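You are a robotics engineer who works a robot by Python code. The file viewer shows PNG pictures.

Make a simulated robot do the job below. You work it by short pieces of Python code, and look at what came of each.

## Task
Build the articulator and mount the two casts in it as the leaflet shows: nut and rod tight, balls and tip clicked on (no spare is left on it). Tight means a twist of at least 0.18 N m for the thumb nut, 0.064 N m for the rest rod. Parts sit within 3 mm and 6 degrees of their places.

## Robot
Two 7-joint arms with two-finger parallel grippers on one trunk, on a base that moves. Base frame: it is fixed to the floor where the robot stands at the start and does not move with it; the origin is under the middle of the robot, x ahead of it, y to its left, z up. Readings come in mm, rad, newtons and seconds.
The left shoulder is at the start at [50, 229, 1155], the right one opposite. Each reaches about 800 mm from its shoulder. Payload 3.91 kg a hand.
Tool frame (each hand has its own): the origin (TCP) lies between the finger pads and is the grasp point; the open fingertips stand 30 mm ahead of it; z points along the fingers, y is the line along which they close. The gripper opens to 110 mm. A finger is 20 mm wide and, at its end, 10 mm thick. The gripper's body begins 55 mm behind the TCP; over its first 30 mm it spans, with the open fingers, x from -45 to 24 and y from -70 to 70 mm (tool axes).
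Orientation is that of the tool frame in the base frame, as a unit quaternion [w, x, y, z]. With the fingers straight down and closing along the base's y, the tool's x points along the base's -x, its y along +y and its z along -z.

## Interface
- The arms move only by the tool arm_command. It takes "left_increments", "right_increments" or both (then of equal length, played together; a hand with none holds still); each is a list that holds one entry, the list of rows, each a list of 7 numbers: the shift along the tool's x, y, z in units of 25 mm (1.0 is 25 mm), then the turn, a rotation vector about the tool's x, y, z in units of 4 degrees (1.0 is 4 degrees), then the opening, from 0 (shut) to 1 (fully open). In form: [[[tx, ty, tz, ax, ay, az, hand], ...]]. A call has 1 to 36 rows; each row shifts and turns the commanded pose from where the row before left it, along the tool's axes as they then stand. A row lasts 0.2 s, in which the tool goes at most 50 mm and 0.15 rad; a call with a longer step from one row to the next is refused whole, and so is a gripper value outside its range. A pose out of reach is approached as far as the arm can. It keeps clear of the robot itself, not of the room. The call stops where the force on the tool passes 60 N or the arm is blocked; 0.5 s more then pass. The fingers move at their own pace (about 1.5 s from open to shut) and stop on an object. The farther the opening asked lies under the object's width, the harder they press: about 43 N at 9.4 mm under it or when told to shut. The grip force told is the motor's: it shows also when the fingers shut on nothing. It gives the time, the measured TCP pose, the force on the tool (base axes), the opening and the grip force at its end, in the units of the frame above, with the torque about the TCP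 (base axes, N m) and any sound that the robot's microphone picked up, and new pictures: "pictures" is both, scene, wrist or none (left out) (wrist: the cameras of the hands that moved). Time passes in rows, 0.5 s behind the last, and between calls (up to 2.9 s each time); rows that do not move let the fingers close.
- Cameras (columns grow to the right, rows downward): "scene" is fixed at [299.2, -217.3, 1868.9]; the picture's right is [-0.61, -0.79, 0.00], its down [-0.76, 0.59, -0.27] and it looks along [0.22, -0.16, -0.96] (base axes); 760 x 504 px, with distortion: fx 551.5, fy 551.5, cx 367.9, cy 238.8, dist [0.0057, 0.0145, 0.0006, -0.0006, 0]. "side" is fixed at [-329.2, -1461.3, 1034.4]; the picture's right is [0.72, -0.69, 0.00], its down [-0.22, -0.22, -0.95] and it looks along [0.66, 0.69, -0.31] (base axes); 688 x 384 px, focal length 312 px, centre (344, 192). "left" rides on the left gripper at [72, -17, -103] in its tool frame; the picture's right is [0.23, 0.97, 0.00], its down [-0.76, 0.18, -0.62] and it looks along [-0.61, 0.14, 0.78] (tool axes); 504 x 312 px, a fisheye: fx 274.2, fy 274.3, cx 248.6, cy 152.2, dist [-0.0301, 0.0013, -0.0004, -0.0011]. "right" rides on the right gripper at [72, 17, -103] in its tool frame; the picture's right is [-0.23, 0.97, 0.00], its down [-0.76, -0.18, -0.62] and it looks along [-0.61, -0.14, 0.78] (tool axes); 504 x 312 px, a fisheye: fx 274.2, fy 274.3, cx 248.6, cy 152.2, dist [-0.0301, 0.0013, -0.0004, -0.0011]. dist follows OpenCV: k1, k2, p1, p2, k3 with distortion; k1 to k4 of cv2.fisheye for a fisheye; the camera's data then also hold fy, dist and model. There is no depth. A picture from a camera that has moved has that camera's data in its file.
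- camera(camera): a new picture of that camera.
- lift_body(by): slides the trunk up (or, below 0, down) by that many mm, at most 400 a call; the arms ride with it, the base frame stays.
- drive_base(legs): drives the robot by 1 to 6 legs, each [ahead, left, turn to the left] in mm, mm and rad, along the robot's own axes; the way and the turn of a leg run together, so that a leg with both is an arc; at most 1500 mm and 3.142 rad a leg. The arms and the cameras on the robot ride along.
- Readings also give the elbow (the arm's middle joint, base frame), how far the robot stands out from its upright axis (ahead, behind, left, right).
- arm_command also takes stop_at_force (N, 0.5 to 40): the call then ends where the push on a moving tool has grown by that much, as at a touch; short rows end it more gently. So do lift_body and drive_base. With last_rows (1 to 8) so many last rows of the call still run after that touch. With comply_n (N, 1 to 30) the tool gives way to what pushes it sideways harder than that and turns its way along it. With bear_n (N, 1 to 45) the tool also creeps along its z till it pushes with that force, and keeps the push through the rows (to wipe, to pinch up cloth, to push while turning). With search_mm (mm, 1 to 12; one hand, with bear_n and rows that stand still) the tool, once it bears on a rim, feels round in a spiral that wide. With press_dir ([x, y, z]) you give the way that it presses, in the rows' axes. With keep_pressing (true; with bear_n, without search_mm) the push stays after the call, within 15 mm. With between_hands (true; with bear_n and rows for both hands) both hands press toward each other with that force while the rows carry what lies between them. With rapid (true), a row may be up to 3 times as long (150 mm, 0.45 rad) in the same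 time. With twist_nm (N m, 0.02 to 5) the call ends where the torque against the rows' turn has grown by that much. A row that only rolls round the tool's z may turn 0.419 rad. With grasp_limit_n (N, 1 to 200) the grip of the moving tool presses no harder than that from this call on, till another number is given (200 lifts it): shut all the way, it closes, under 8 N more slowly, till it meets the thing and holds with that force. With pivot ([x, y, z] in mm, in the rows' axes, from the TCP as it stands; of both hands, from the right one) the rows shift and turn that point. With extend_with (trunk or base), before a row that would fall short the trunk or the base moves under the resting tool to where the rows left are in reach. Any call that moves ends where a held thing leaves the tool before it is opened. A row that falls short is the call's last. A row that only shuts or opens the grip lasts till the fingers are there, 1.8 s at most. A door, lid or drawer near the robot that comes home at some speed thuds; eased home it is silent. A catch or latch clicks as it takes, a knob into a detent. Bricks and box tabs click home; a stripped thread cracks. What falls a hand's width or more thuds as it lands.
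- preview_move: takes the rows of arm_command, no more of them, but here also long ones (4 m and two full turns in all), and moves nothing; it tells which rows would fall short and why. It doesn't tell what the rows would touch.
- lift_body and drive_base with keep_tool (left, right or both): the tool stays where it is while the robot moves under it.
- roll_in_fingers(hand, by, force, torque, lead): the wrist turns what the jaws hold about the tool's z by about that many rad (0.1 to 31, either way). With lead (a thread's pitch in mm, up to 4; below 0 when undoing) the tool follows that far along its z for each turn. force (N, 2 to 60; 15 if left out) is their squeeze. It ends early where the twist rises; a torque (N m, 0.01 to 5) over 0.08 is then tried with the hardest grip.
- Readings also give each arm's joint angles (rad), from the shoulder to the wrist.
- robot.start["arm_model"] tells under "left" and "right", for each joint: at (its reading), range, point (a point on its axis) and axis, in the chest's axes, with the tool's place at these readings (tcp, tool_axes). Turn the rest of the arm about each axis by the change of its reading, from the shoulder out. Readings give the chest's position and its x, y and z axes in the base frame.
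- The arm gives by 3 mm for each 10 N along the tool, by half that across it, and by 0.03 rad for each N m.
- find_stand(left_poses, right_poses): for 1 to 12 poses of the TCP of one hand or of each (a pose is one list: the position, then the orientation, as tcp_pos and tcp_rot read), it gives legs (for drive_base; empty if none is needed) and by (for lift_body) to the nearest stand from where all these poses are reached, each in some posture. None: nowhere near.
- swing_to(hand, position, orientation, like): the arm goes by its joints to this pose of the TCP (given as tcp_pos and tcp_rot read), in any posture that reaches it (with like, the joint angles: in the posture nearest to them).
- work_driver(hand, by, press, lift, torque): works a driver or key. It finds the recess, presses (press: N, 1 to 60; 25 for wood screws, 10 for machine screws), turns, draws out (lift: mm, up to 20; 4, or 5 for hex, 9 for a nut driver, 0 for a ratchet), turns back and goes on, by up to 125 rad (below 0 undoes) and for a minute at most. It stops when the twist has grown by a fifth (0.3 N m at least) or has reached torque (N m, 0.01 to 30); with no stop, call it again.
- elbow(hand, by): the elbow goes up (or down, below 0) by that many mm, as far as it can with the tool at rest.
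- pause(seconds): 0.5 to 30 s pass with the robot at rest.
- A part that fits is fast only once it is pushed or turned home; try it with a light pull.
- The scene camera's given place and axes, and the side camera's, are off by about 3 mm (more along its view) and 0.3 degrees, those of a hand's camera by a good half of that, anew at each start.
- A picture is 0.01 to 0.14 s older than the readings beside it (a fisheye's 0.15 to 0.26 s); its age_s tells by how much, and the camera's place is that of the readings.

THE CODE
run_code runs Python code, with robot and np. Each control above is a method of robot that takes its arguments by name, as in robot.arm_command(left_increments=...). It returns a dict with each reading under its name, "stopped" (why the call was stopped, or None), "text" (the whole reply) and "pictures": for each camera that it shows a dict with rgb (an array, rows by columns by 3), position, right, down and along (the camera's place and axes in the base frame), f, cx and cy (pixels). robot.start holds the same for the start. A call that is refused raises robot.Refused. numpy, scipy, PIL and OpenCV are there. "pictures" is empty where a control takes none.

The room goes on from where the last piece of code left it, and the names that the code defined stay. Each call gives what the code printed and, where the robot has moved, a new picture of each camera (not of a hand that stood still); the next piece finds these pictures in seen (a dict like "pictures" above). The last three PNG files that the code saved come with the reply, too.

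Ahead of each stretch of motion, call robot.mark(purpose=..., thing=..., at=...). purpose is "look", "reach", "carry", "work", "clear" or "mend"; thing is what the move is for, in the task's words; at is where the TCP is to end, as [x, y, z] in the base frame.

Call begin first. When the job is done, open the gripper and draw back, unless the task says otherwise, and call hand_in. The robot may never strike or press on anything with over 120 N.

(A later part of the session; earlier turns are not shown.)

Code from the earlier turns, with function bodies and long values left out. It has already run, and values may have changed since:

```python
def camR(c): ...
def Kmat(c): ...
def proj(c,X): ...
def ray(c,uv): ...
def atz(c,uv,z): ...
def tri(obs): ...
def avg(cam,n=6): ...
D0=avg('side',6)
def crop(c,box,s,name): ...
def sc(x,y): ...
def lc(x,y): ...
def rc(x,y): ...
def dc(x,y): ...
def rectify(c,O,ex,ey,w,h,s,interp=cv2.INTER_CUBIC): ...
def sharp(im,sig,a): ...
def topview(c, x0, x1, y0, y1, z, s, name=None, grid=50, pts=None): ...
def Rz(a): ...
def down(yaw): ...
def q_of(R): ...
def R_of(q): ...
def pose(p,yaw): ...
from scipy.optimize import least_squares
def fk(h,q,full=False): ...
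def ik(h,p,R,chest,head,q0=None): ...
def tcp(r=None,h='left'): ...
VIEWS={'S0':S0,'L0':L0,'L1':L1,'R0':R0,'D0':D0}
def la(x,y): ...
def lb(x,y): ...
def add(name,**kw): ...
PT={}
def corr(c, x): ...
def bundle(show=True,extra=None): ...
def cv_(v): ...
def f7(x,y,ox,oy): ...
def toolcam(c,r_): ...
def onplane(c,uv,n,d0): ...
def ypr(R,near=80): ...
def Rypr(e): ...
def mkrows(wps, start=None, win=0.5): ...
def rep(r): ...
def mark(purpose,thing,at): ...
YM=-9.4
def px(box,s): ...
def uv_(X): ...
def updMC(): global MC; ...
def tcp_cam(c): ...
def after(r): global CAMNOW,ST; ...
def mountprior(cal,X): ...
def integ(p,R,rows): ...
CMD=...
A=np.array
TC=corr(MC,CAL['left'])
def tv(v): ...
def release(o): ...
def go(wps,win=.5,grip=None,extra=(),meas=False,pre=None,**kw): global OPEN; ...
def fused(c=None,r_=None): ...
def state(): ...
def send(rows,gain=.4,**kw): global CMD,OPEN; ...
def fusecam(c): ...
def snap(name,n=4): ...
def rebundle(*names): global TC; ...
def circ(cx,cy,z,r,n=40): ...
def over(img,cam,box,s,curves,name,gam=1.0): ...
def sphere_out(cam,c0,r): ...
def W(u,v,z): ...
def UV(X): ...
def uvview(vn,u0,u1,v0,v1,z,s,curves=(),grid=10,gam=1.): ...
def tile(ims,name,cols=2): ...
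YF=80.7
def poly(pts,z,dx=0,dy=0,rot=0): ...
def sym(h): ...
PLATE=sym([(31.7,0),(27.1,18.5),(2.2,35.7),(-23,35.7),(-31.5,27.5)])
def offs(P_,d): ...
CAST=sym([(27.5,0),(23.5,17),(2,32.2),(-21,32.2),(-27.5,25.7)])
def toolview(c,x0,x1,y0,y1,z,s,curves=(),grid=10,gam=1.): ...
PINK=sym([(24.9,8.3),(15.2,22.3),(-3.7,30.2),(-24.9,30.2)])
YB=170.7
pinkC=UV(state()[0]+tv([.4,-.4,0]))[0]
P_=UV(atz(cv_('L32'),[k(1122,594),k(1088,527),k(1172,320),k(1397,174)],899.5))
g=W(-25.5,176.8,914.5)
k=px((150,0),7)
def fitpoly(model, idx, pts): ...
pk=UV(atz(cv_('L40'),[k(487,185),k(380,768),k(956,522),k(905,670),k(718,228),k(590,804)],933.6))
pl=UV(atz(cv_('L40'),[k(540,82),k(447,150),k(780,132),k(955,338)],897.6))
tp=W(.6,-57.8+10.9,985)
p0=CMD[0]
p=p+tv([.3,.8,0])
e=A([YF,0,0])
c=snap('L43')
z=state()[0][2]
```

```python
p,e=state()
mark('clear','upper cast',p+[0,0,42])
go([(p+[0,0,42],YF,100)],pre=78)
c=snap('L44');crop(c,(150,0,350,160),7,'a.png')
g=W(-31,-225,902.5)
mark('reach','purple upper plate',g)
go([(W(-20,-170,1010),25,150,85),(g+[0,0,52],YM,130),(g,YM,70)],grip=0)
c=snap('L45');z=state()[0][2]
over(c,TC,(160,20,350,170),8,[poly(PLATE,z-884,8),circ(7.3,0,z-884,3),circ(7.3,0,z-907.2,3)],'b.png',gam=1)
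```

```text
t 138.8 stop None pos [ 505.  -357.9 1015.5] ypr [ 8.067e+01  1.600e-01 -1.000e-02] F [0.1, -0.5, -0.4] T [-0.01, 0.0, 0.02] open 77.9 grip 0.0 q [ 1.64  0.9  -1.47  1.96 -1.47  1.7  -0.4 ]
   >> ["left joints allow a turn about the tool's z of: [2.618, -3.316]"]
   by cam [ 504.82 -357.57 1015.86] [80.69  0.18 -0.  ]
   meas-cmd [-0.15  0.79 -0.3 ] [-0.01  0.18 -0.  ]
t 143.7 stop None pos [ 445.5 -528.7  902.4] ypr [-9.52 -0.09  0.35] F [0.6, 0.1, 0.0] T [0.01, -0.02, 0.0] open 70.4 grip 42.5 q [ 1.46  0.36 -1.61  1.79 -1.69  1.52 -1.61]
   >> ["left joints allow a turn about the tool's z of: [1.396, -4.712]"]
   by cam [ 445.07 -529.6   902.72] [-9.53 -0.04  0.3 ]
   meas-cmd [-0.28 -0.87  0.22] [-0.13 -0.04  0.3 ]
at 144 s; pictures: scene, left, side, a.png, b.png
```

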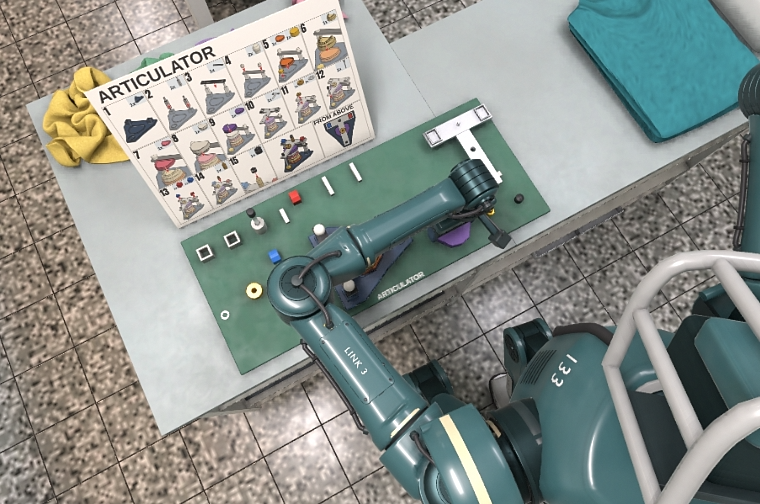

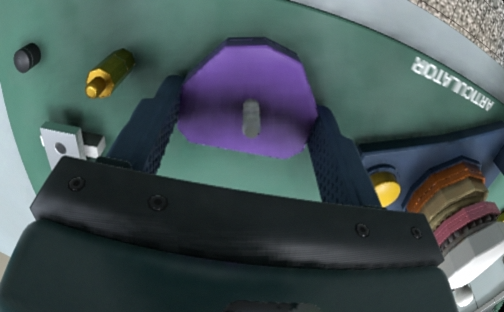

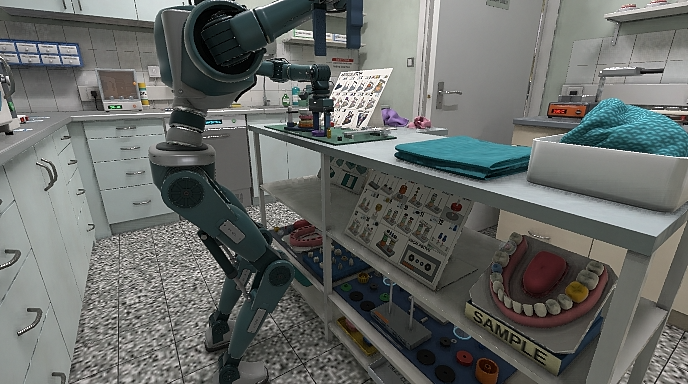

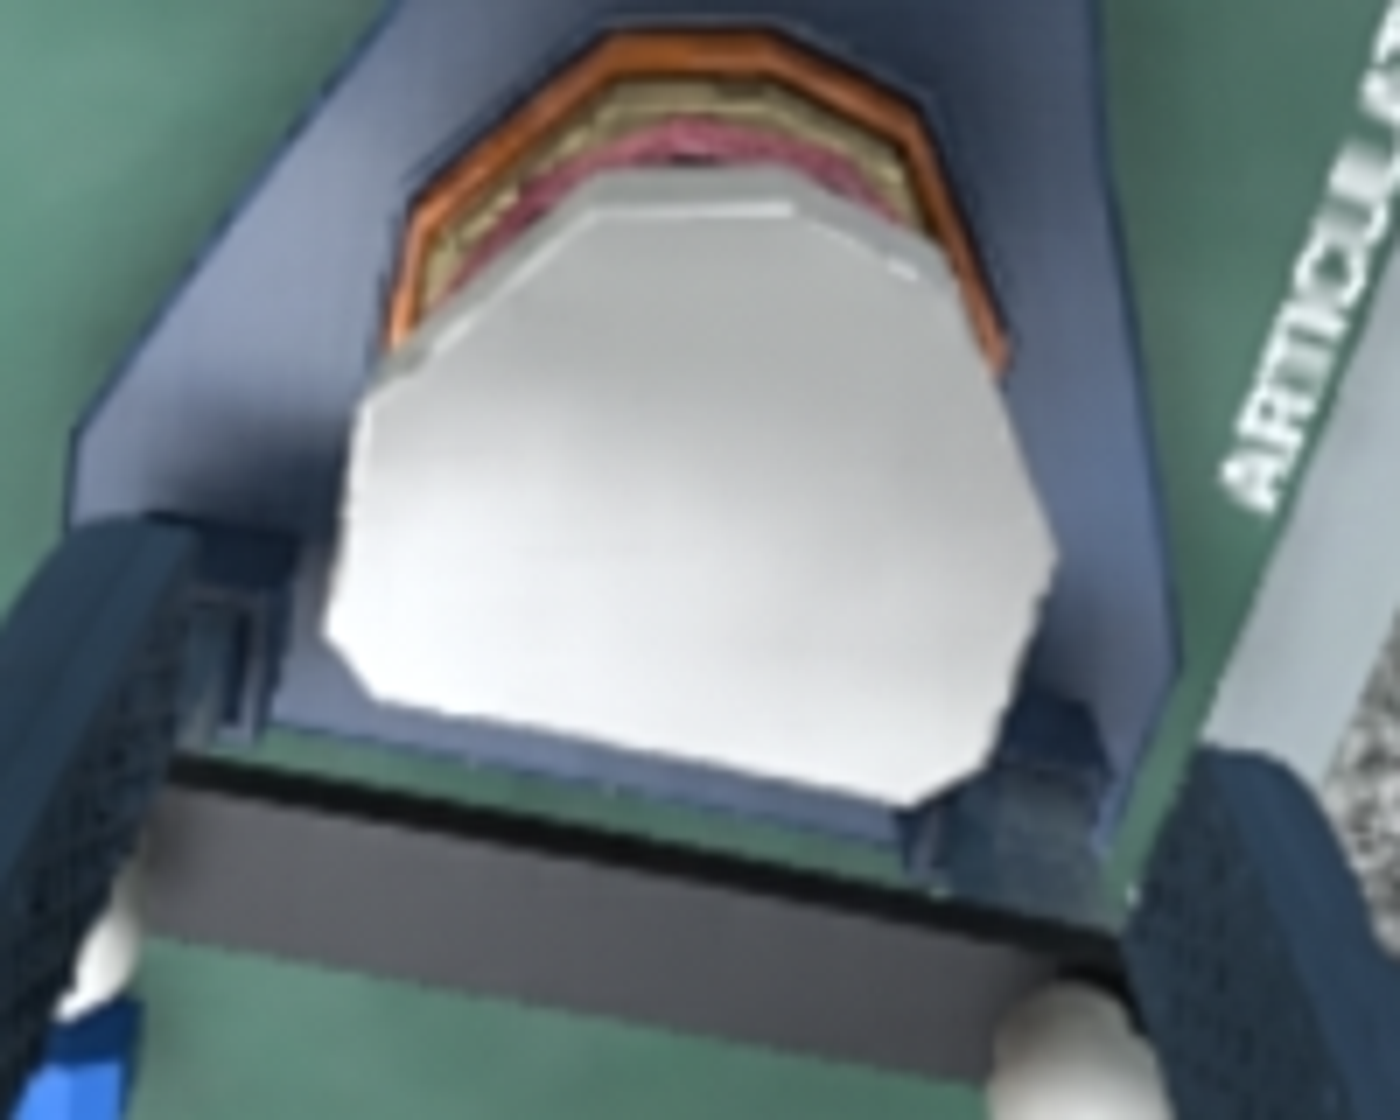

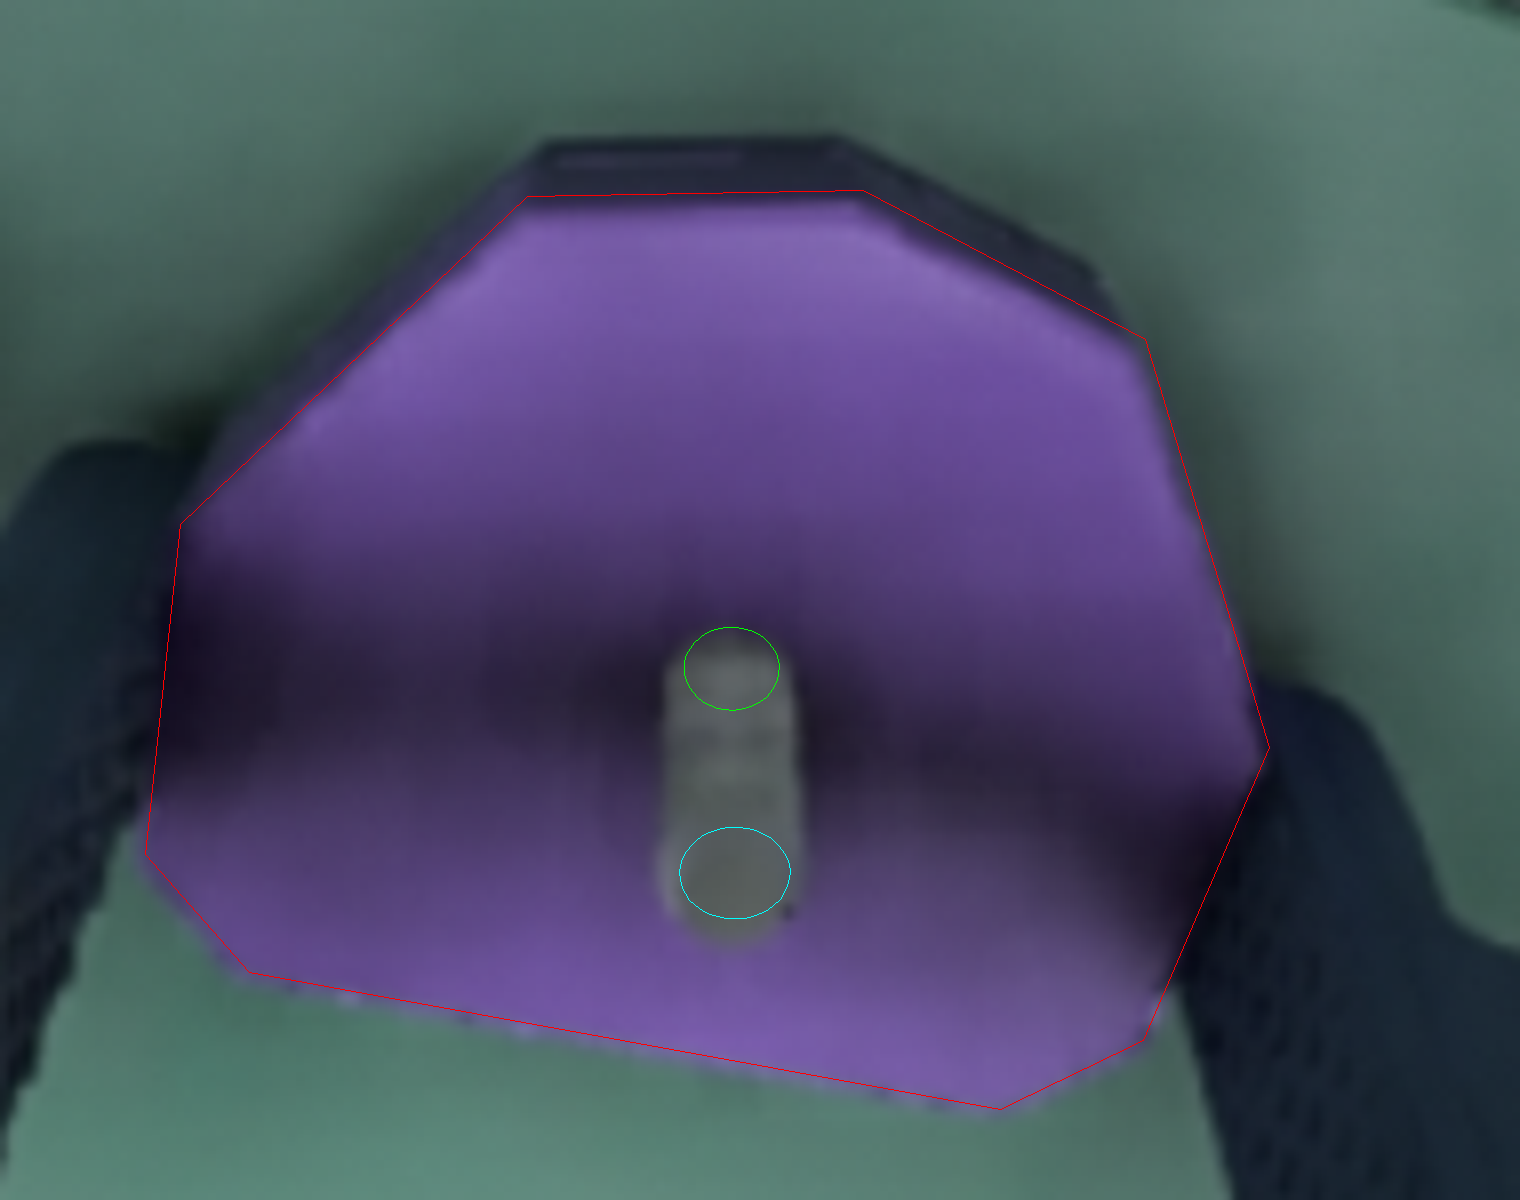

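```python
k=px((150,0),7)
uc=UV(atz(cv_('L44'),[k(792,205),k(1060,552),k(992,765),k(912,810),k(372,697),k(325,636),k(360,408),k(590,212)],959.3));print(uc.round(1),fitpoly(CAST,[0,2,3,4,5,6,7,8],uc))
pl=UV(atz(cv_('L44'),[k(765,52),k(915,125),k(1008,352),k(410,218),k(603,55)],897.6));print(fitpoly(PLATE,[0,1,2,7,8],pl))
crop(c,(354,130,504,312),7,'a.png');crop(c,(0,20,160,180),8,'b.png')
```

```text
[[-1.000e-01 -8.440e+01  9.593e+02]
 [-3.180e+01 -5.900e+01  9.593e+02]
 [-3.250e+01 -3.590e+01  9.593e+02]
 [-2.640e+01 -2.920e+01  9.593e+02]
 [ 2.680e+01 -2.980e+01  9.593e+02]
 [ 3.210e+01 -3.540e+01  9.593e+02]
 [ 3.220e+01 -5.840e+01  9.593e+02]
 [ 1.610e+01 -8.000e+01  9.593e+02]] (array([-7.000e-02, -5.677e+01,  3.000e-02]), np.float64(1.15))
(array([  0.53, -57.74,  -0.06]), np.float64(0.82))
at 144 s; pictures: a.png, b.png
```

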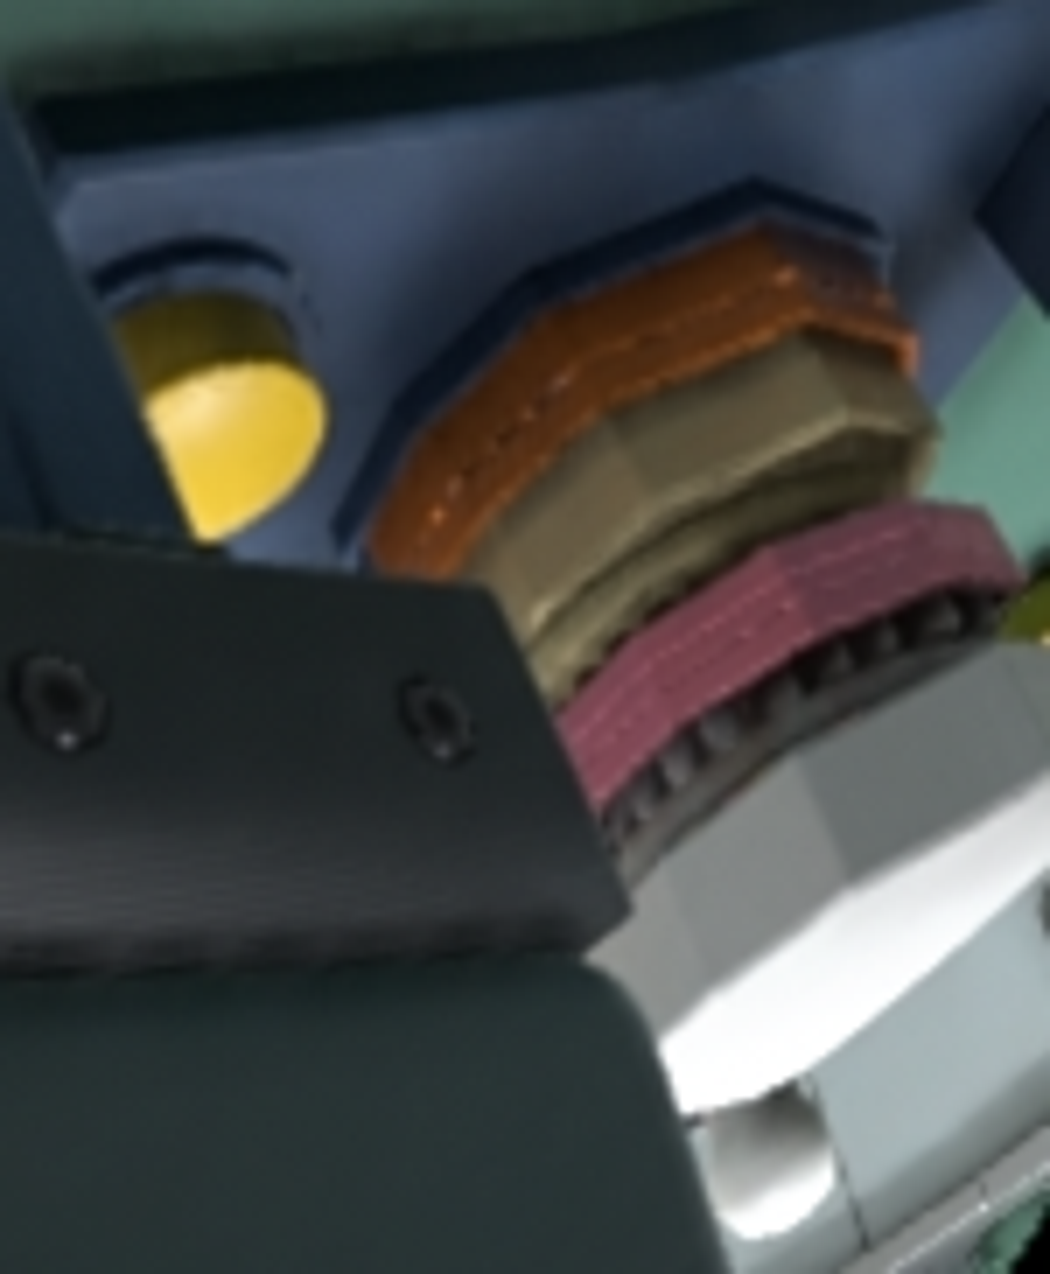

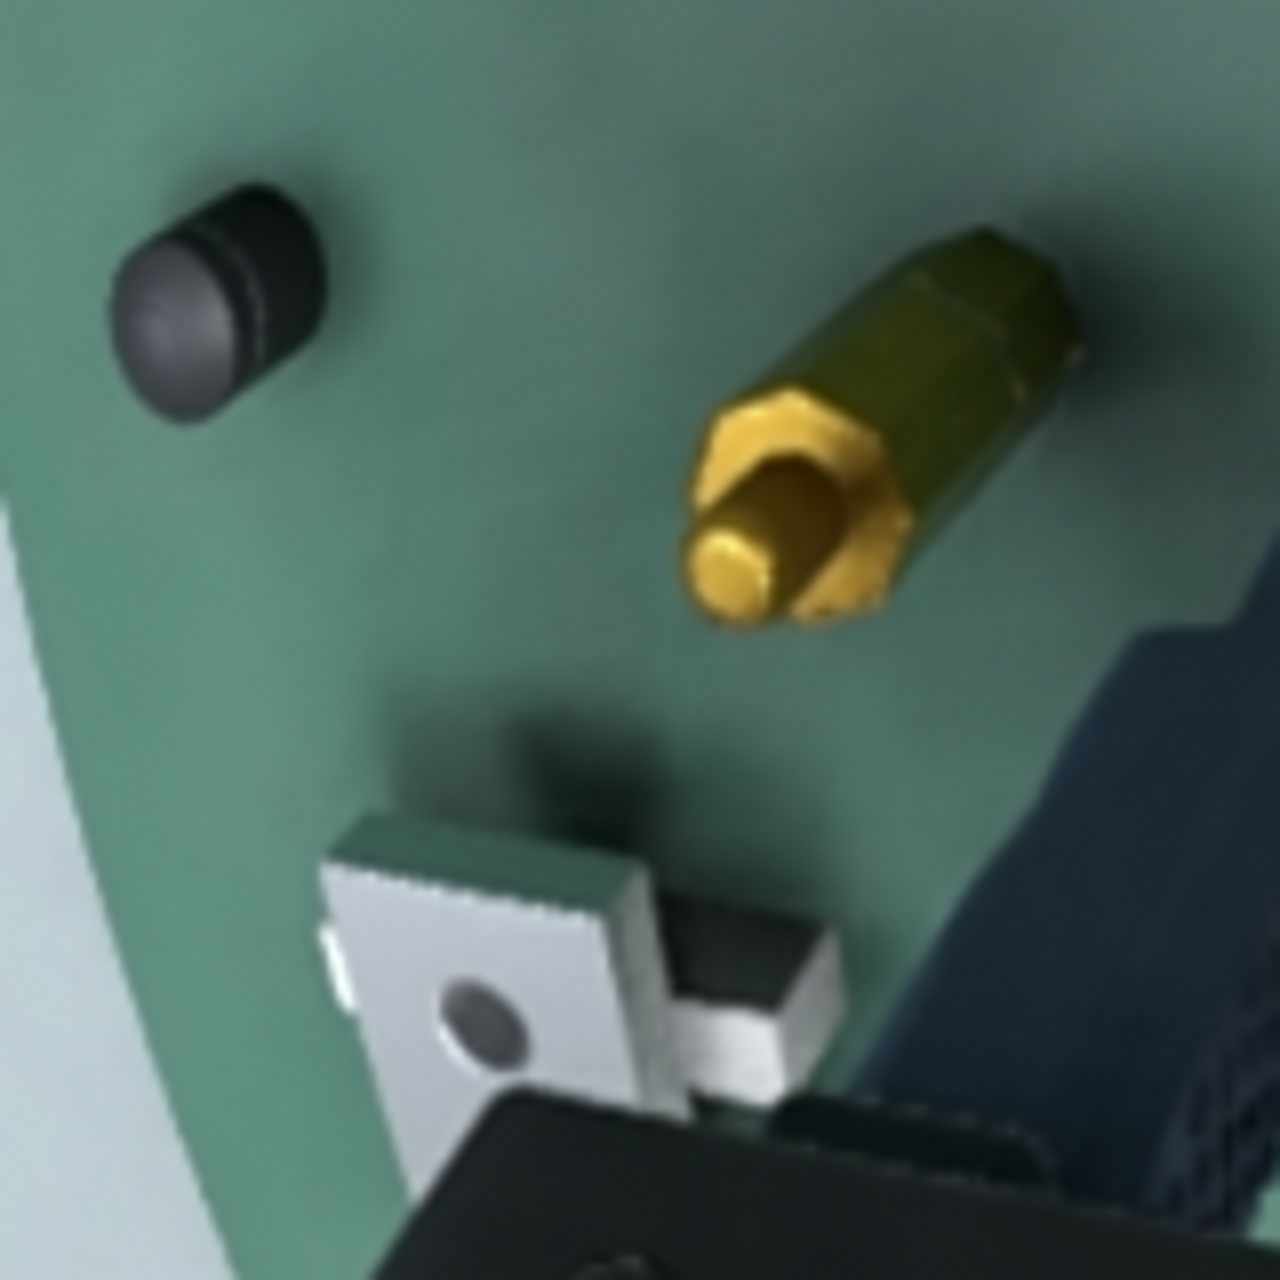

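```python
k=px((0,20),8);add('armH1',L45=k(484,1025));add('rodTop',L45=k(728,574),L1=la(724,64),R0=rc(431,338),S0=sc(1284,483));add('tipTop',L45=k(175,328),L28=px((370,0),6)(368,1176),S0=sc(1401,431))
tp=W(-.3,-57.3+7,999)
mark('carry','purple upper plate',W(-.3,-50.3,990))
p0=CMD[0]
go([(p0+[0,0,45],YM,90),(W(-20,-160,1018),30,140),(tp+[0,0,20],YF,130),(tp,YF,45)])
c=snap('L46');z=state()[0][2];print(z)
over(c,TC,(160,0,350,160),8,[poly(PLATE,34.7,7,-.3),poly(CAST,z-941.8,7,-.3),poly(PINK,z-933.6,7+2.2,-.3),poly(PLATE,z-897.6,7+1,-.3-.6)],'b.png',gam=.8)
```

```text
t 147.8 stop None pos [ 503.5 -362.4  997.8] ypr [80.76 -0.24  0.1 ] F [-0.3, 0.1, -0.7] T [-0.03, 0.0, 0.01] open 70.3 grip 42.9 q [ 1.63  0.9  -1.49  1.97 -1.49  1.67 -0.39]
   >> ["left joints allow a turn about the tool's z of: [2.618, -3.316]"]
   by cam [ 503.32 -362.02  998.49] [ 8.072e+01 -8.000e-02  5.000e-02]
   meas-cmd [-0.55 -0.73 -0.51] [ 0.02 -0.08  0.05]
998.4940485647719
at 148 s; pictures: scene, left, side, b.png
```

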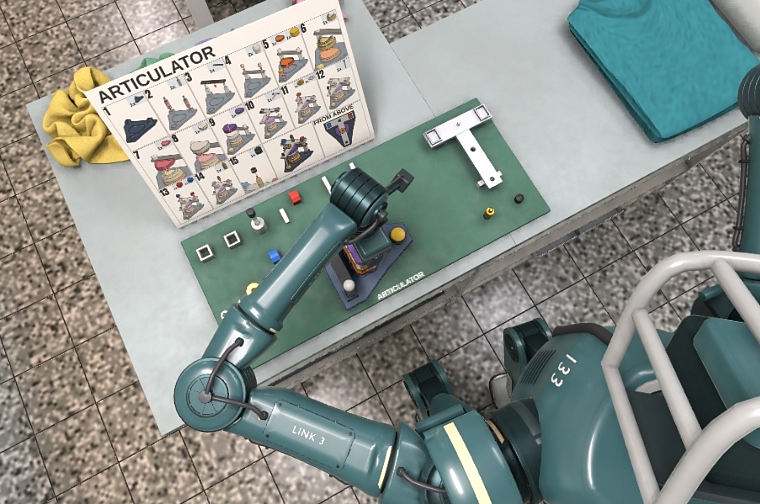

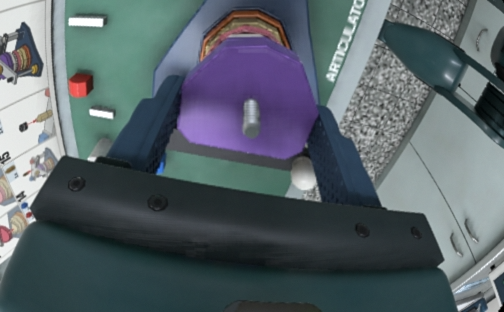

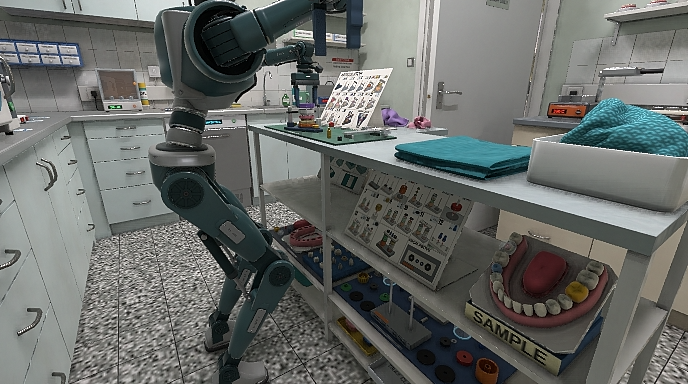

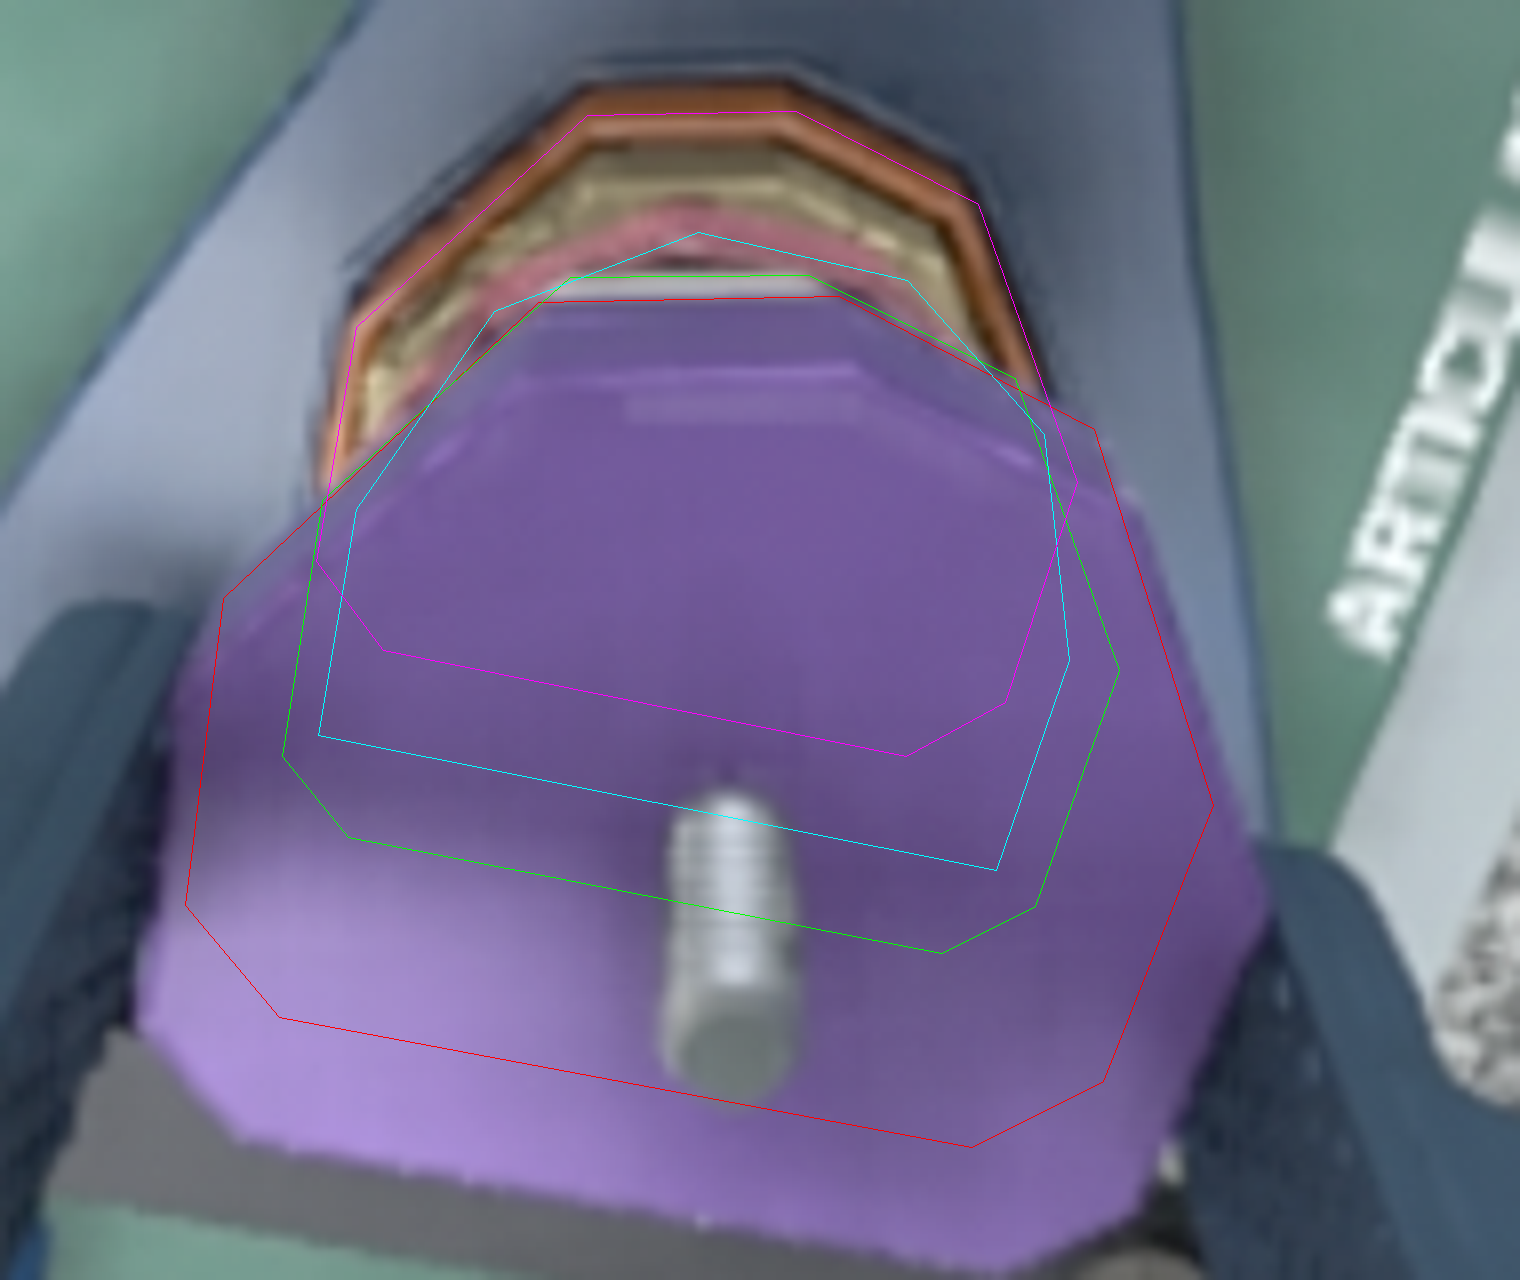

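```python
p,e=state();p=p+tv([0,-.4,0]);e=A([YF,0,0])
go([(A([p[0],p[1],984]),e,12)],meas=True,stop_at_force=4)
c=snap('L47');z=state()[0][2];print(z)
over(c,TC,(160,0,350,160),6,[poly(PLATE,34.7,7,-.3),poly(PLATE,z-897.6,7+1,-.3-.6)],'b.png',gam=.8)
```

```text
t 150.2 stop stopped in row 9 (left hand): the force on the tool changed by as much as was asked; the commanded pose now lies on the row's line, as far along as the tool got pos [ 503.8 -362.1  988. ] ypr [80.76 -0.24  0.1 ] F [0.3, -0.1, 0.3] T [0.02, 0.02, 0.04] open 70.3 grip 42.0 q [ 1.61  0.89 -1.5   1.97 -1.51  1.65 -0.39]
   >> ["left joints allow a turn about the tool's z of: [2.618, -3.316]", "stopped in row 9 (left hand): the force on the tool changed by as much as was asked; the commanded pose now lies on the row's line, as far along as the tool got"]
   by cam [ 503.84 -362.04  988.47] [ 8.07e+01 -2.00e-01  7.00e-02]
988.4681434670973
at 150 s; pictures: scene, left, side, b.png
```

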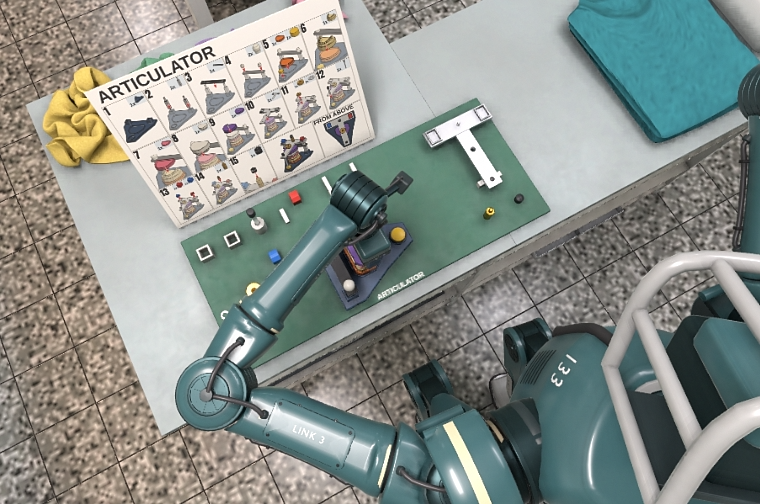

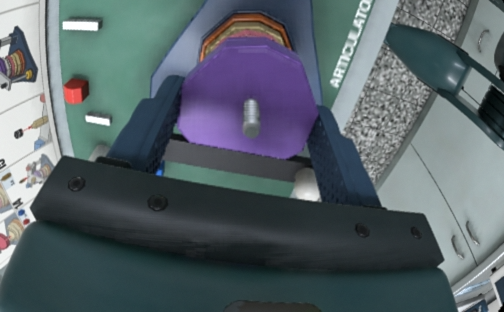

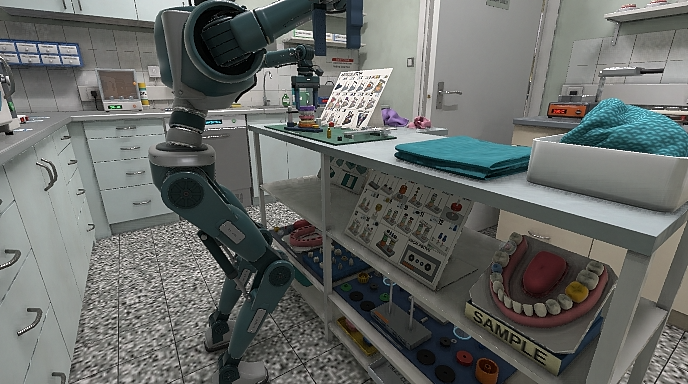

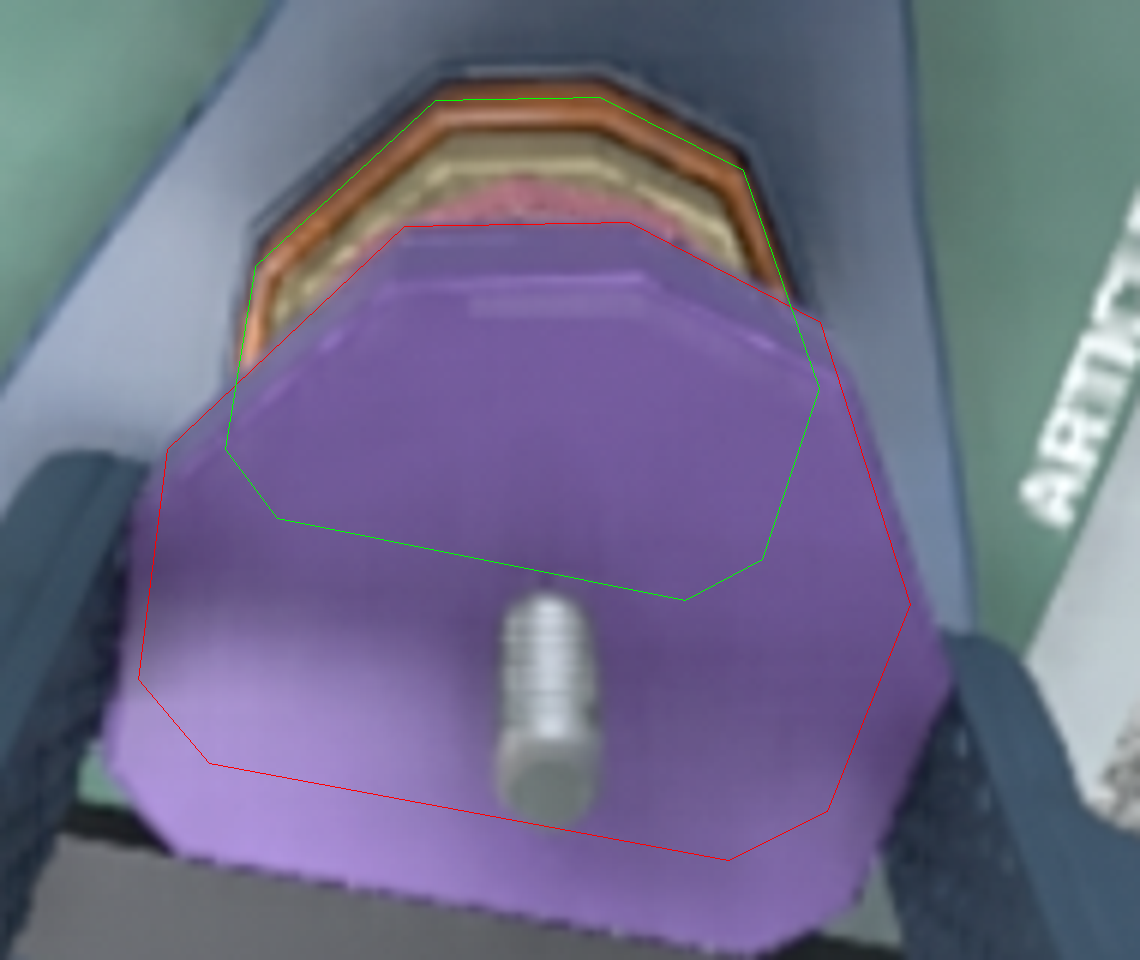

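```python
rebundle('armH1','armH2','armS','rodTop','tipTop')
k=px((0,20),8);c45=cv_('L45')
t=UV(atz(c45,[k(322,860),k(603,912)],PT['armH1'][2]));print(t.round(1))
for zb in (881,882,883,884): print(zb,UV(atz(c45,[k(370,815),k(646,862)],zb)).round(1).tolist())
k=px((370,0),6);c28=cv_('L28')
print(UV(atz(c28,[k(256,1007),k(440,1001)],PT['armH1'][2])).round(1))
for zb in (881,882,883,884): print(zb,UV(atz(c28,[k(230,962)],zb)).round(1).tolist())
print(UV(state()[0]+tv([6.3,-.3,0])))
crop(VIEWS['L22'],(0,110,80,190),14,'a.png');crop(D0,(330,115,410,150),18,'b.png')
```

```text
cam [  71.84  -16.19 -103.16] [[0.2268, 0.974, 0.0005], [-0.7585, 0.1769, -0.6272], [-0.611, 0.1418, 0.7788]]
armH1 [ 467.9 -649.4  890.1] S0:0.2 L1:0.3 L28:0.2 L45:0.2
armH2 [ 537.4 -661.3  889.5] S0:0.1 L1:0.2 L28:0.1
armS [ 595.6 -672.1  893. ] S0:0.0 L1:0.0
rodTop [ 419.7 -600.3  907.9] L45:0.2 L1:0.1 R0:0.4 S0:0.8
tipTop [ 408.2 -669.7  881.3] L45:0.4 L28:0.3 S0:0.4
[[  -3.3 -354.9  890.1]
 [  -3.5 -325.4  890.1]]
881 [[-1.2, -356.4, 881.0], [-1.6, -326.6, 881.0]]
882 [[-2.0, -355.5, 882.0], [-2.4, -326.0, 882.0]]
883 [[-2.8, -354.6, 883.0], [-3.2, -325.3, 883.0]]
884 [[-3.7, -353.7, 884.0], [-4.0, -324.6, 884.0]]
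[[  -3.3 -325.6  890.1]
 [  -3.5 -355.5  890.1]]
881 [[-4.4, -326.9, 881.0]]
882 [[-3.6, -326.0, 882.0]]
883 [[-2.7, -325.2, 883.0]]
884 [[-1.8, -324.3, 884.0]]
[[ 8.73791941e-02 -5.73431523e+01  9.88445857e+02]]
at 150 s; pictures: a.png, b.png
```

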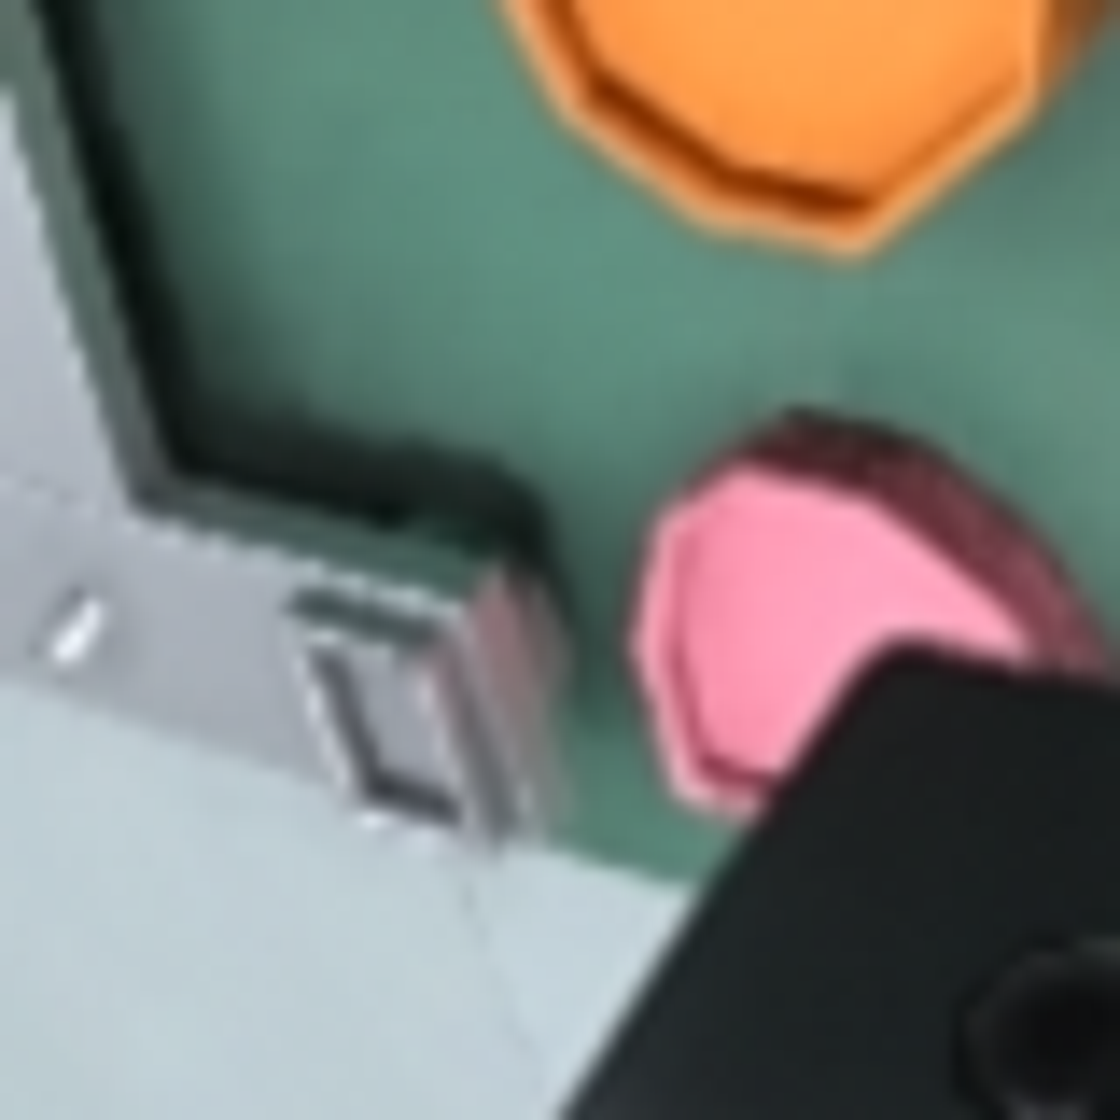

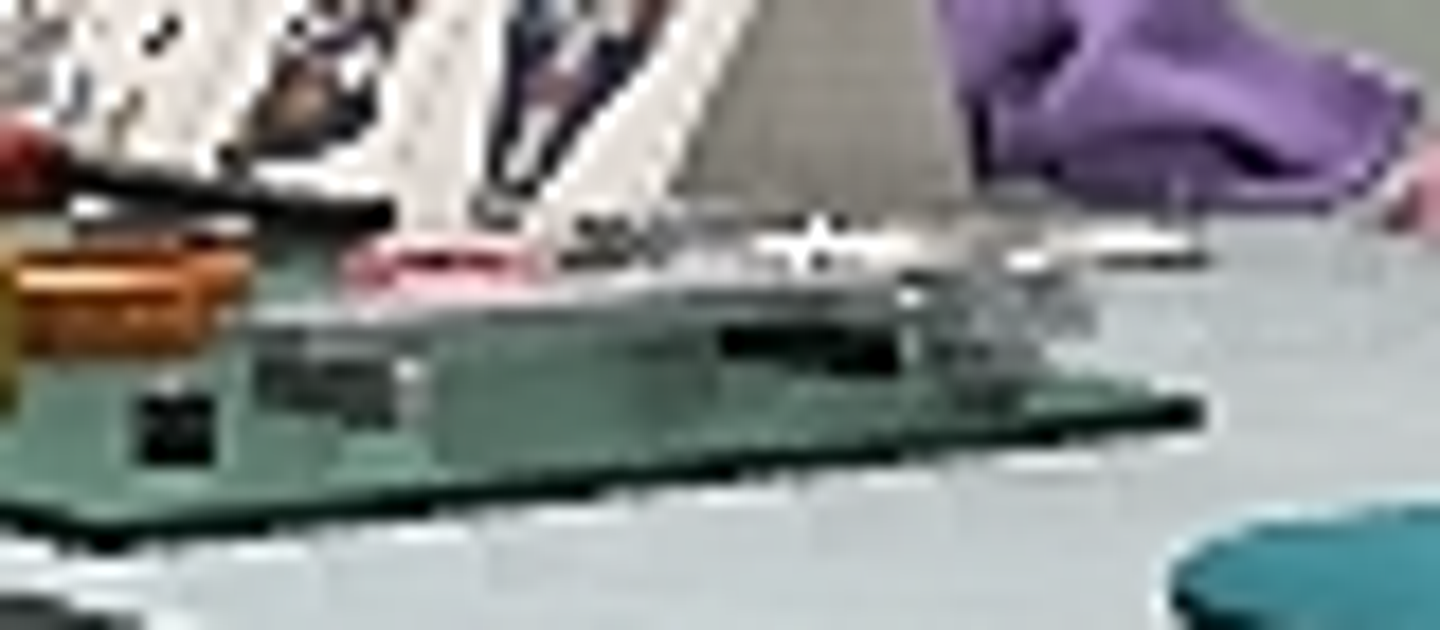

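```python
p,e=state()
mark('clear','purple upper plate',p+[0,0,50])
go([(p+[0,0,50],YF,100)],pre=84)
c=snap('L48');crop(c,(130,0,370,190),6,'a.png')
g=W(101,-341.3,913.3)
mark('reach','upper arm',g)
go([(W(40,-200,1025),35,160,48),(g+[0,0,45],-10.1,140),(g,-10.1,60)],grip=0)
c=snap('L49');z=state()[0][2]
over(c,TC,(130,0,380,200),6,[circ(20,0,z-890,5),poly([(80,15),(-21,15),(-21,70),(-55,70),(-55,-70),(-21,-70),(-21,-15),(80,-15)],z-890)],'b.png',gam=1)
```

```text
t 152.1 stop None pos [ 503.7 -360.7 1036.5] ypr [ 8.076e+01 -7.000e-02  9.000e-02] F [0.4, -0.1, -1.1] T [-0.01, 0.01, 0.03] open 84.1 grip 0.0 q [ 1.69  0.88 -1.44  1.94 -1.42  1.75 -0.39]
   >> ["left joints allow a turn about the tool's z of: [2.618, -3.316]"]
   by cam [ 503.19 -361.76 1036.27] [ 8.069e+01 -4.000e-02  3.000e-02]
   meas-cmd [-0.65  0.28 -2.2 ] [-0.01 -0.04  0.03]
t 156.8 stop None pos [ 558.6 -665.2  913.8] ypr [-9.87 -0.14 -0.33] F [-0.2, 0.6, 0.2] T [-0.01, -0.04, 0.04] open 29.4 grip 42.7 q [ 1.48 -0.19 -1.57  0.71 -1.64  1.51 -2.14]
   >> ["left joints allow a turn about the tool's z of: [0.873, -5.061]"]
   by cam [ 558.84 -665.36  913.79] [-9.86 -0.13 -0.32]
   meas-cmd [ 2.03 -0.52  0.49] [ 0.24 -0.13 -0.32]
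at 157 s; pictures: scene, left, side, a.png, b.png
```

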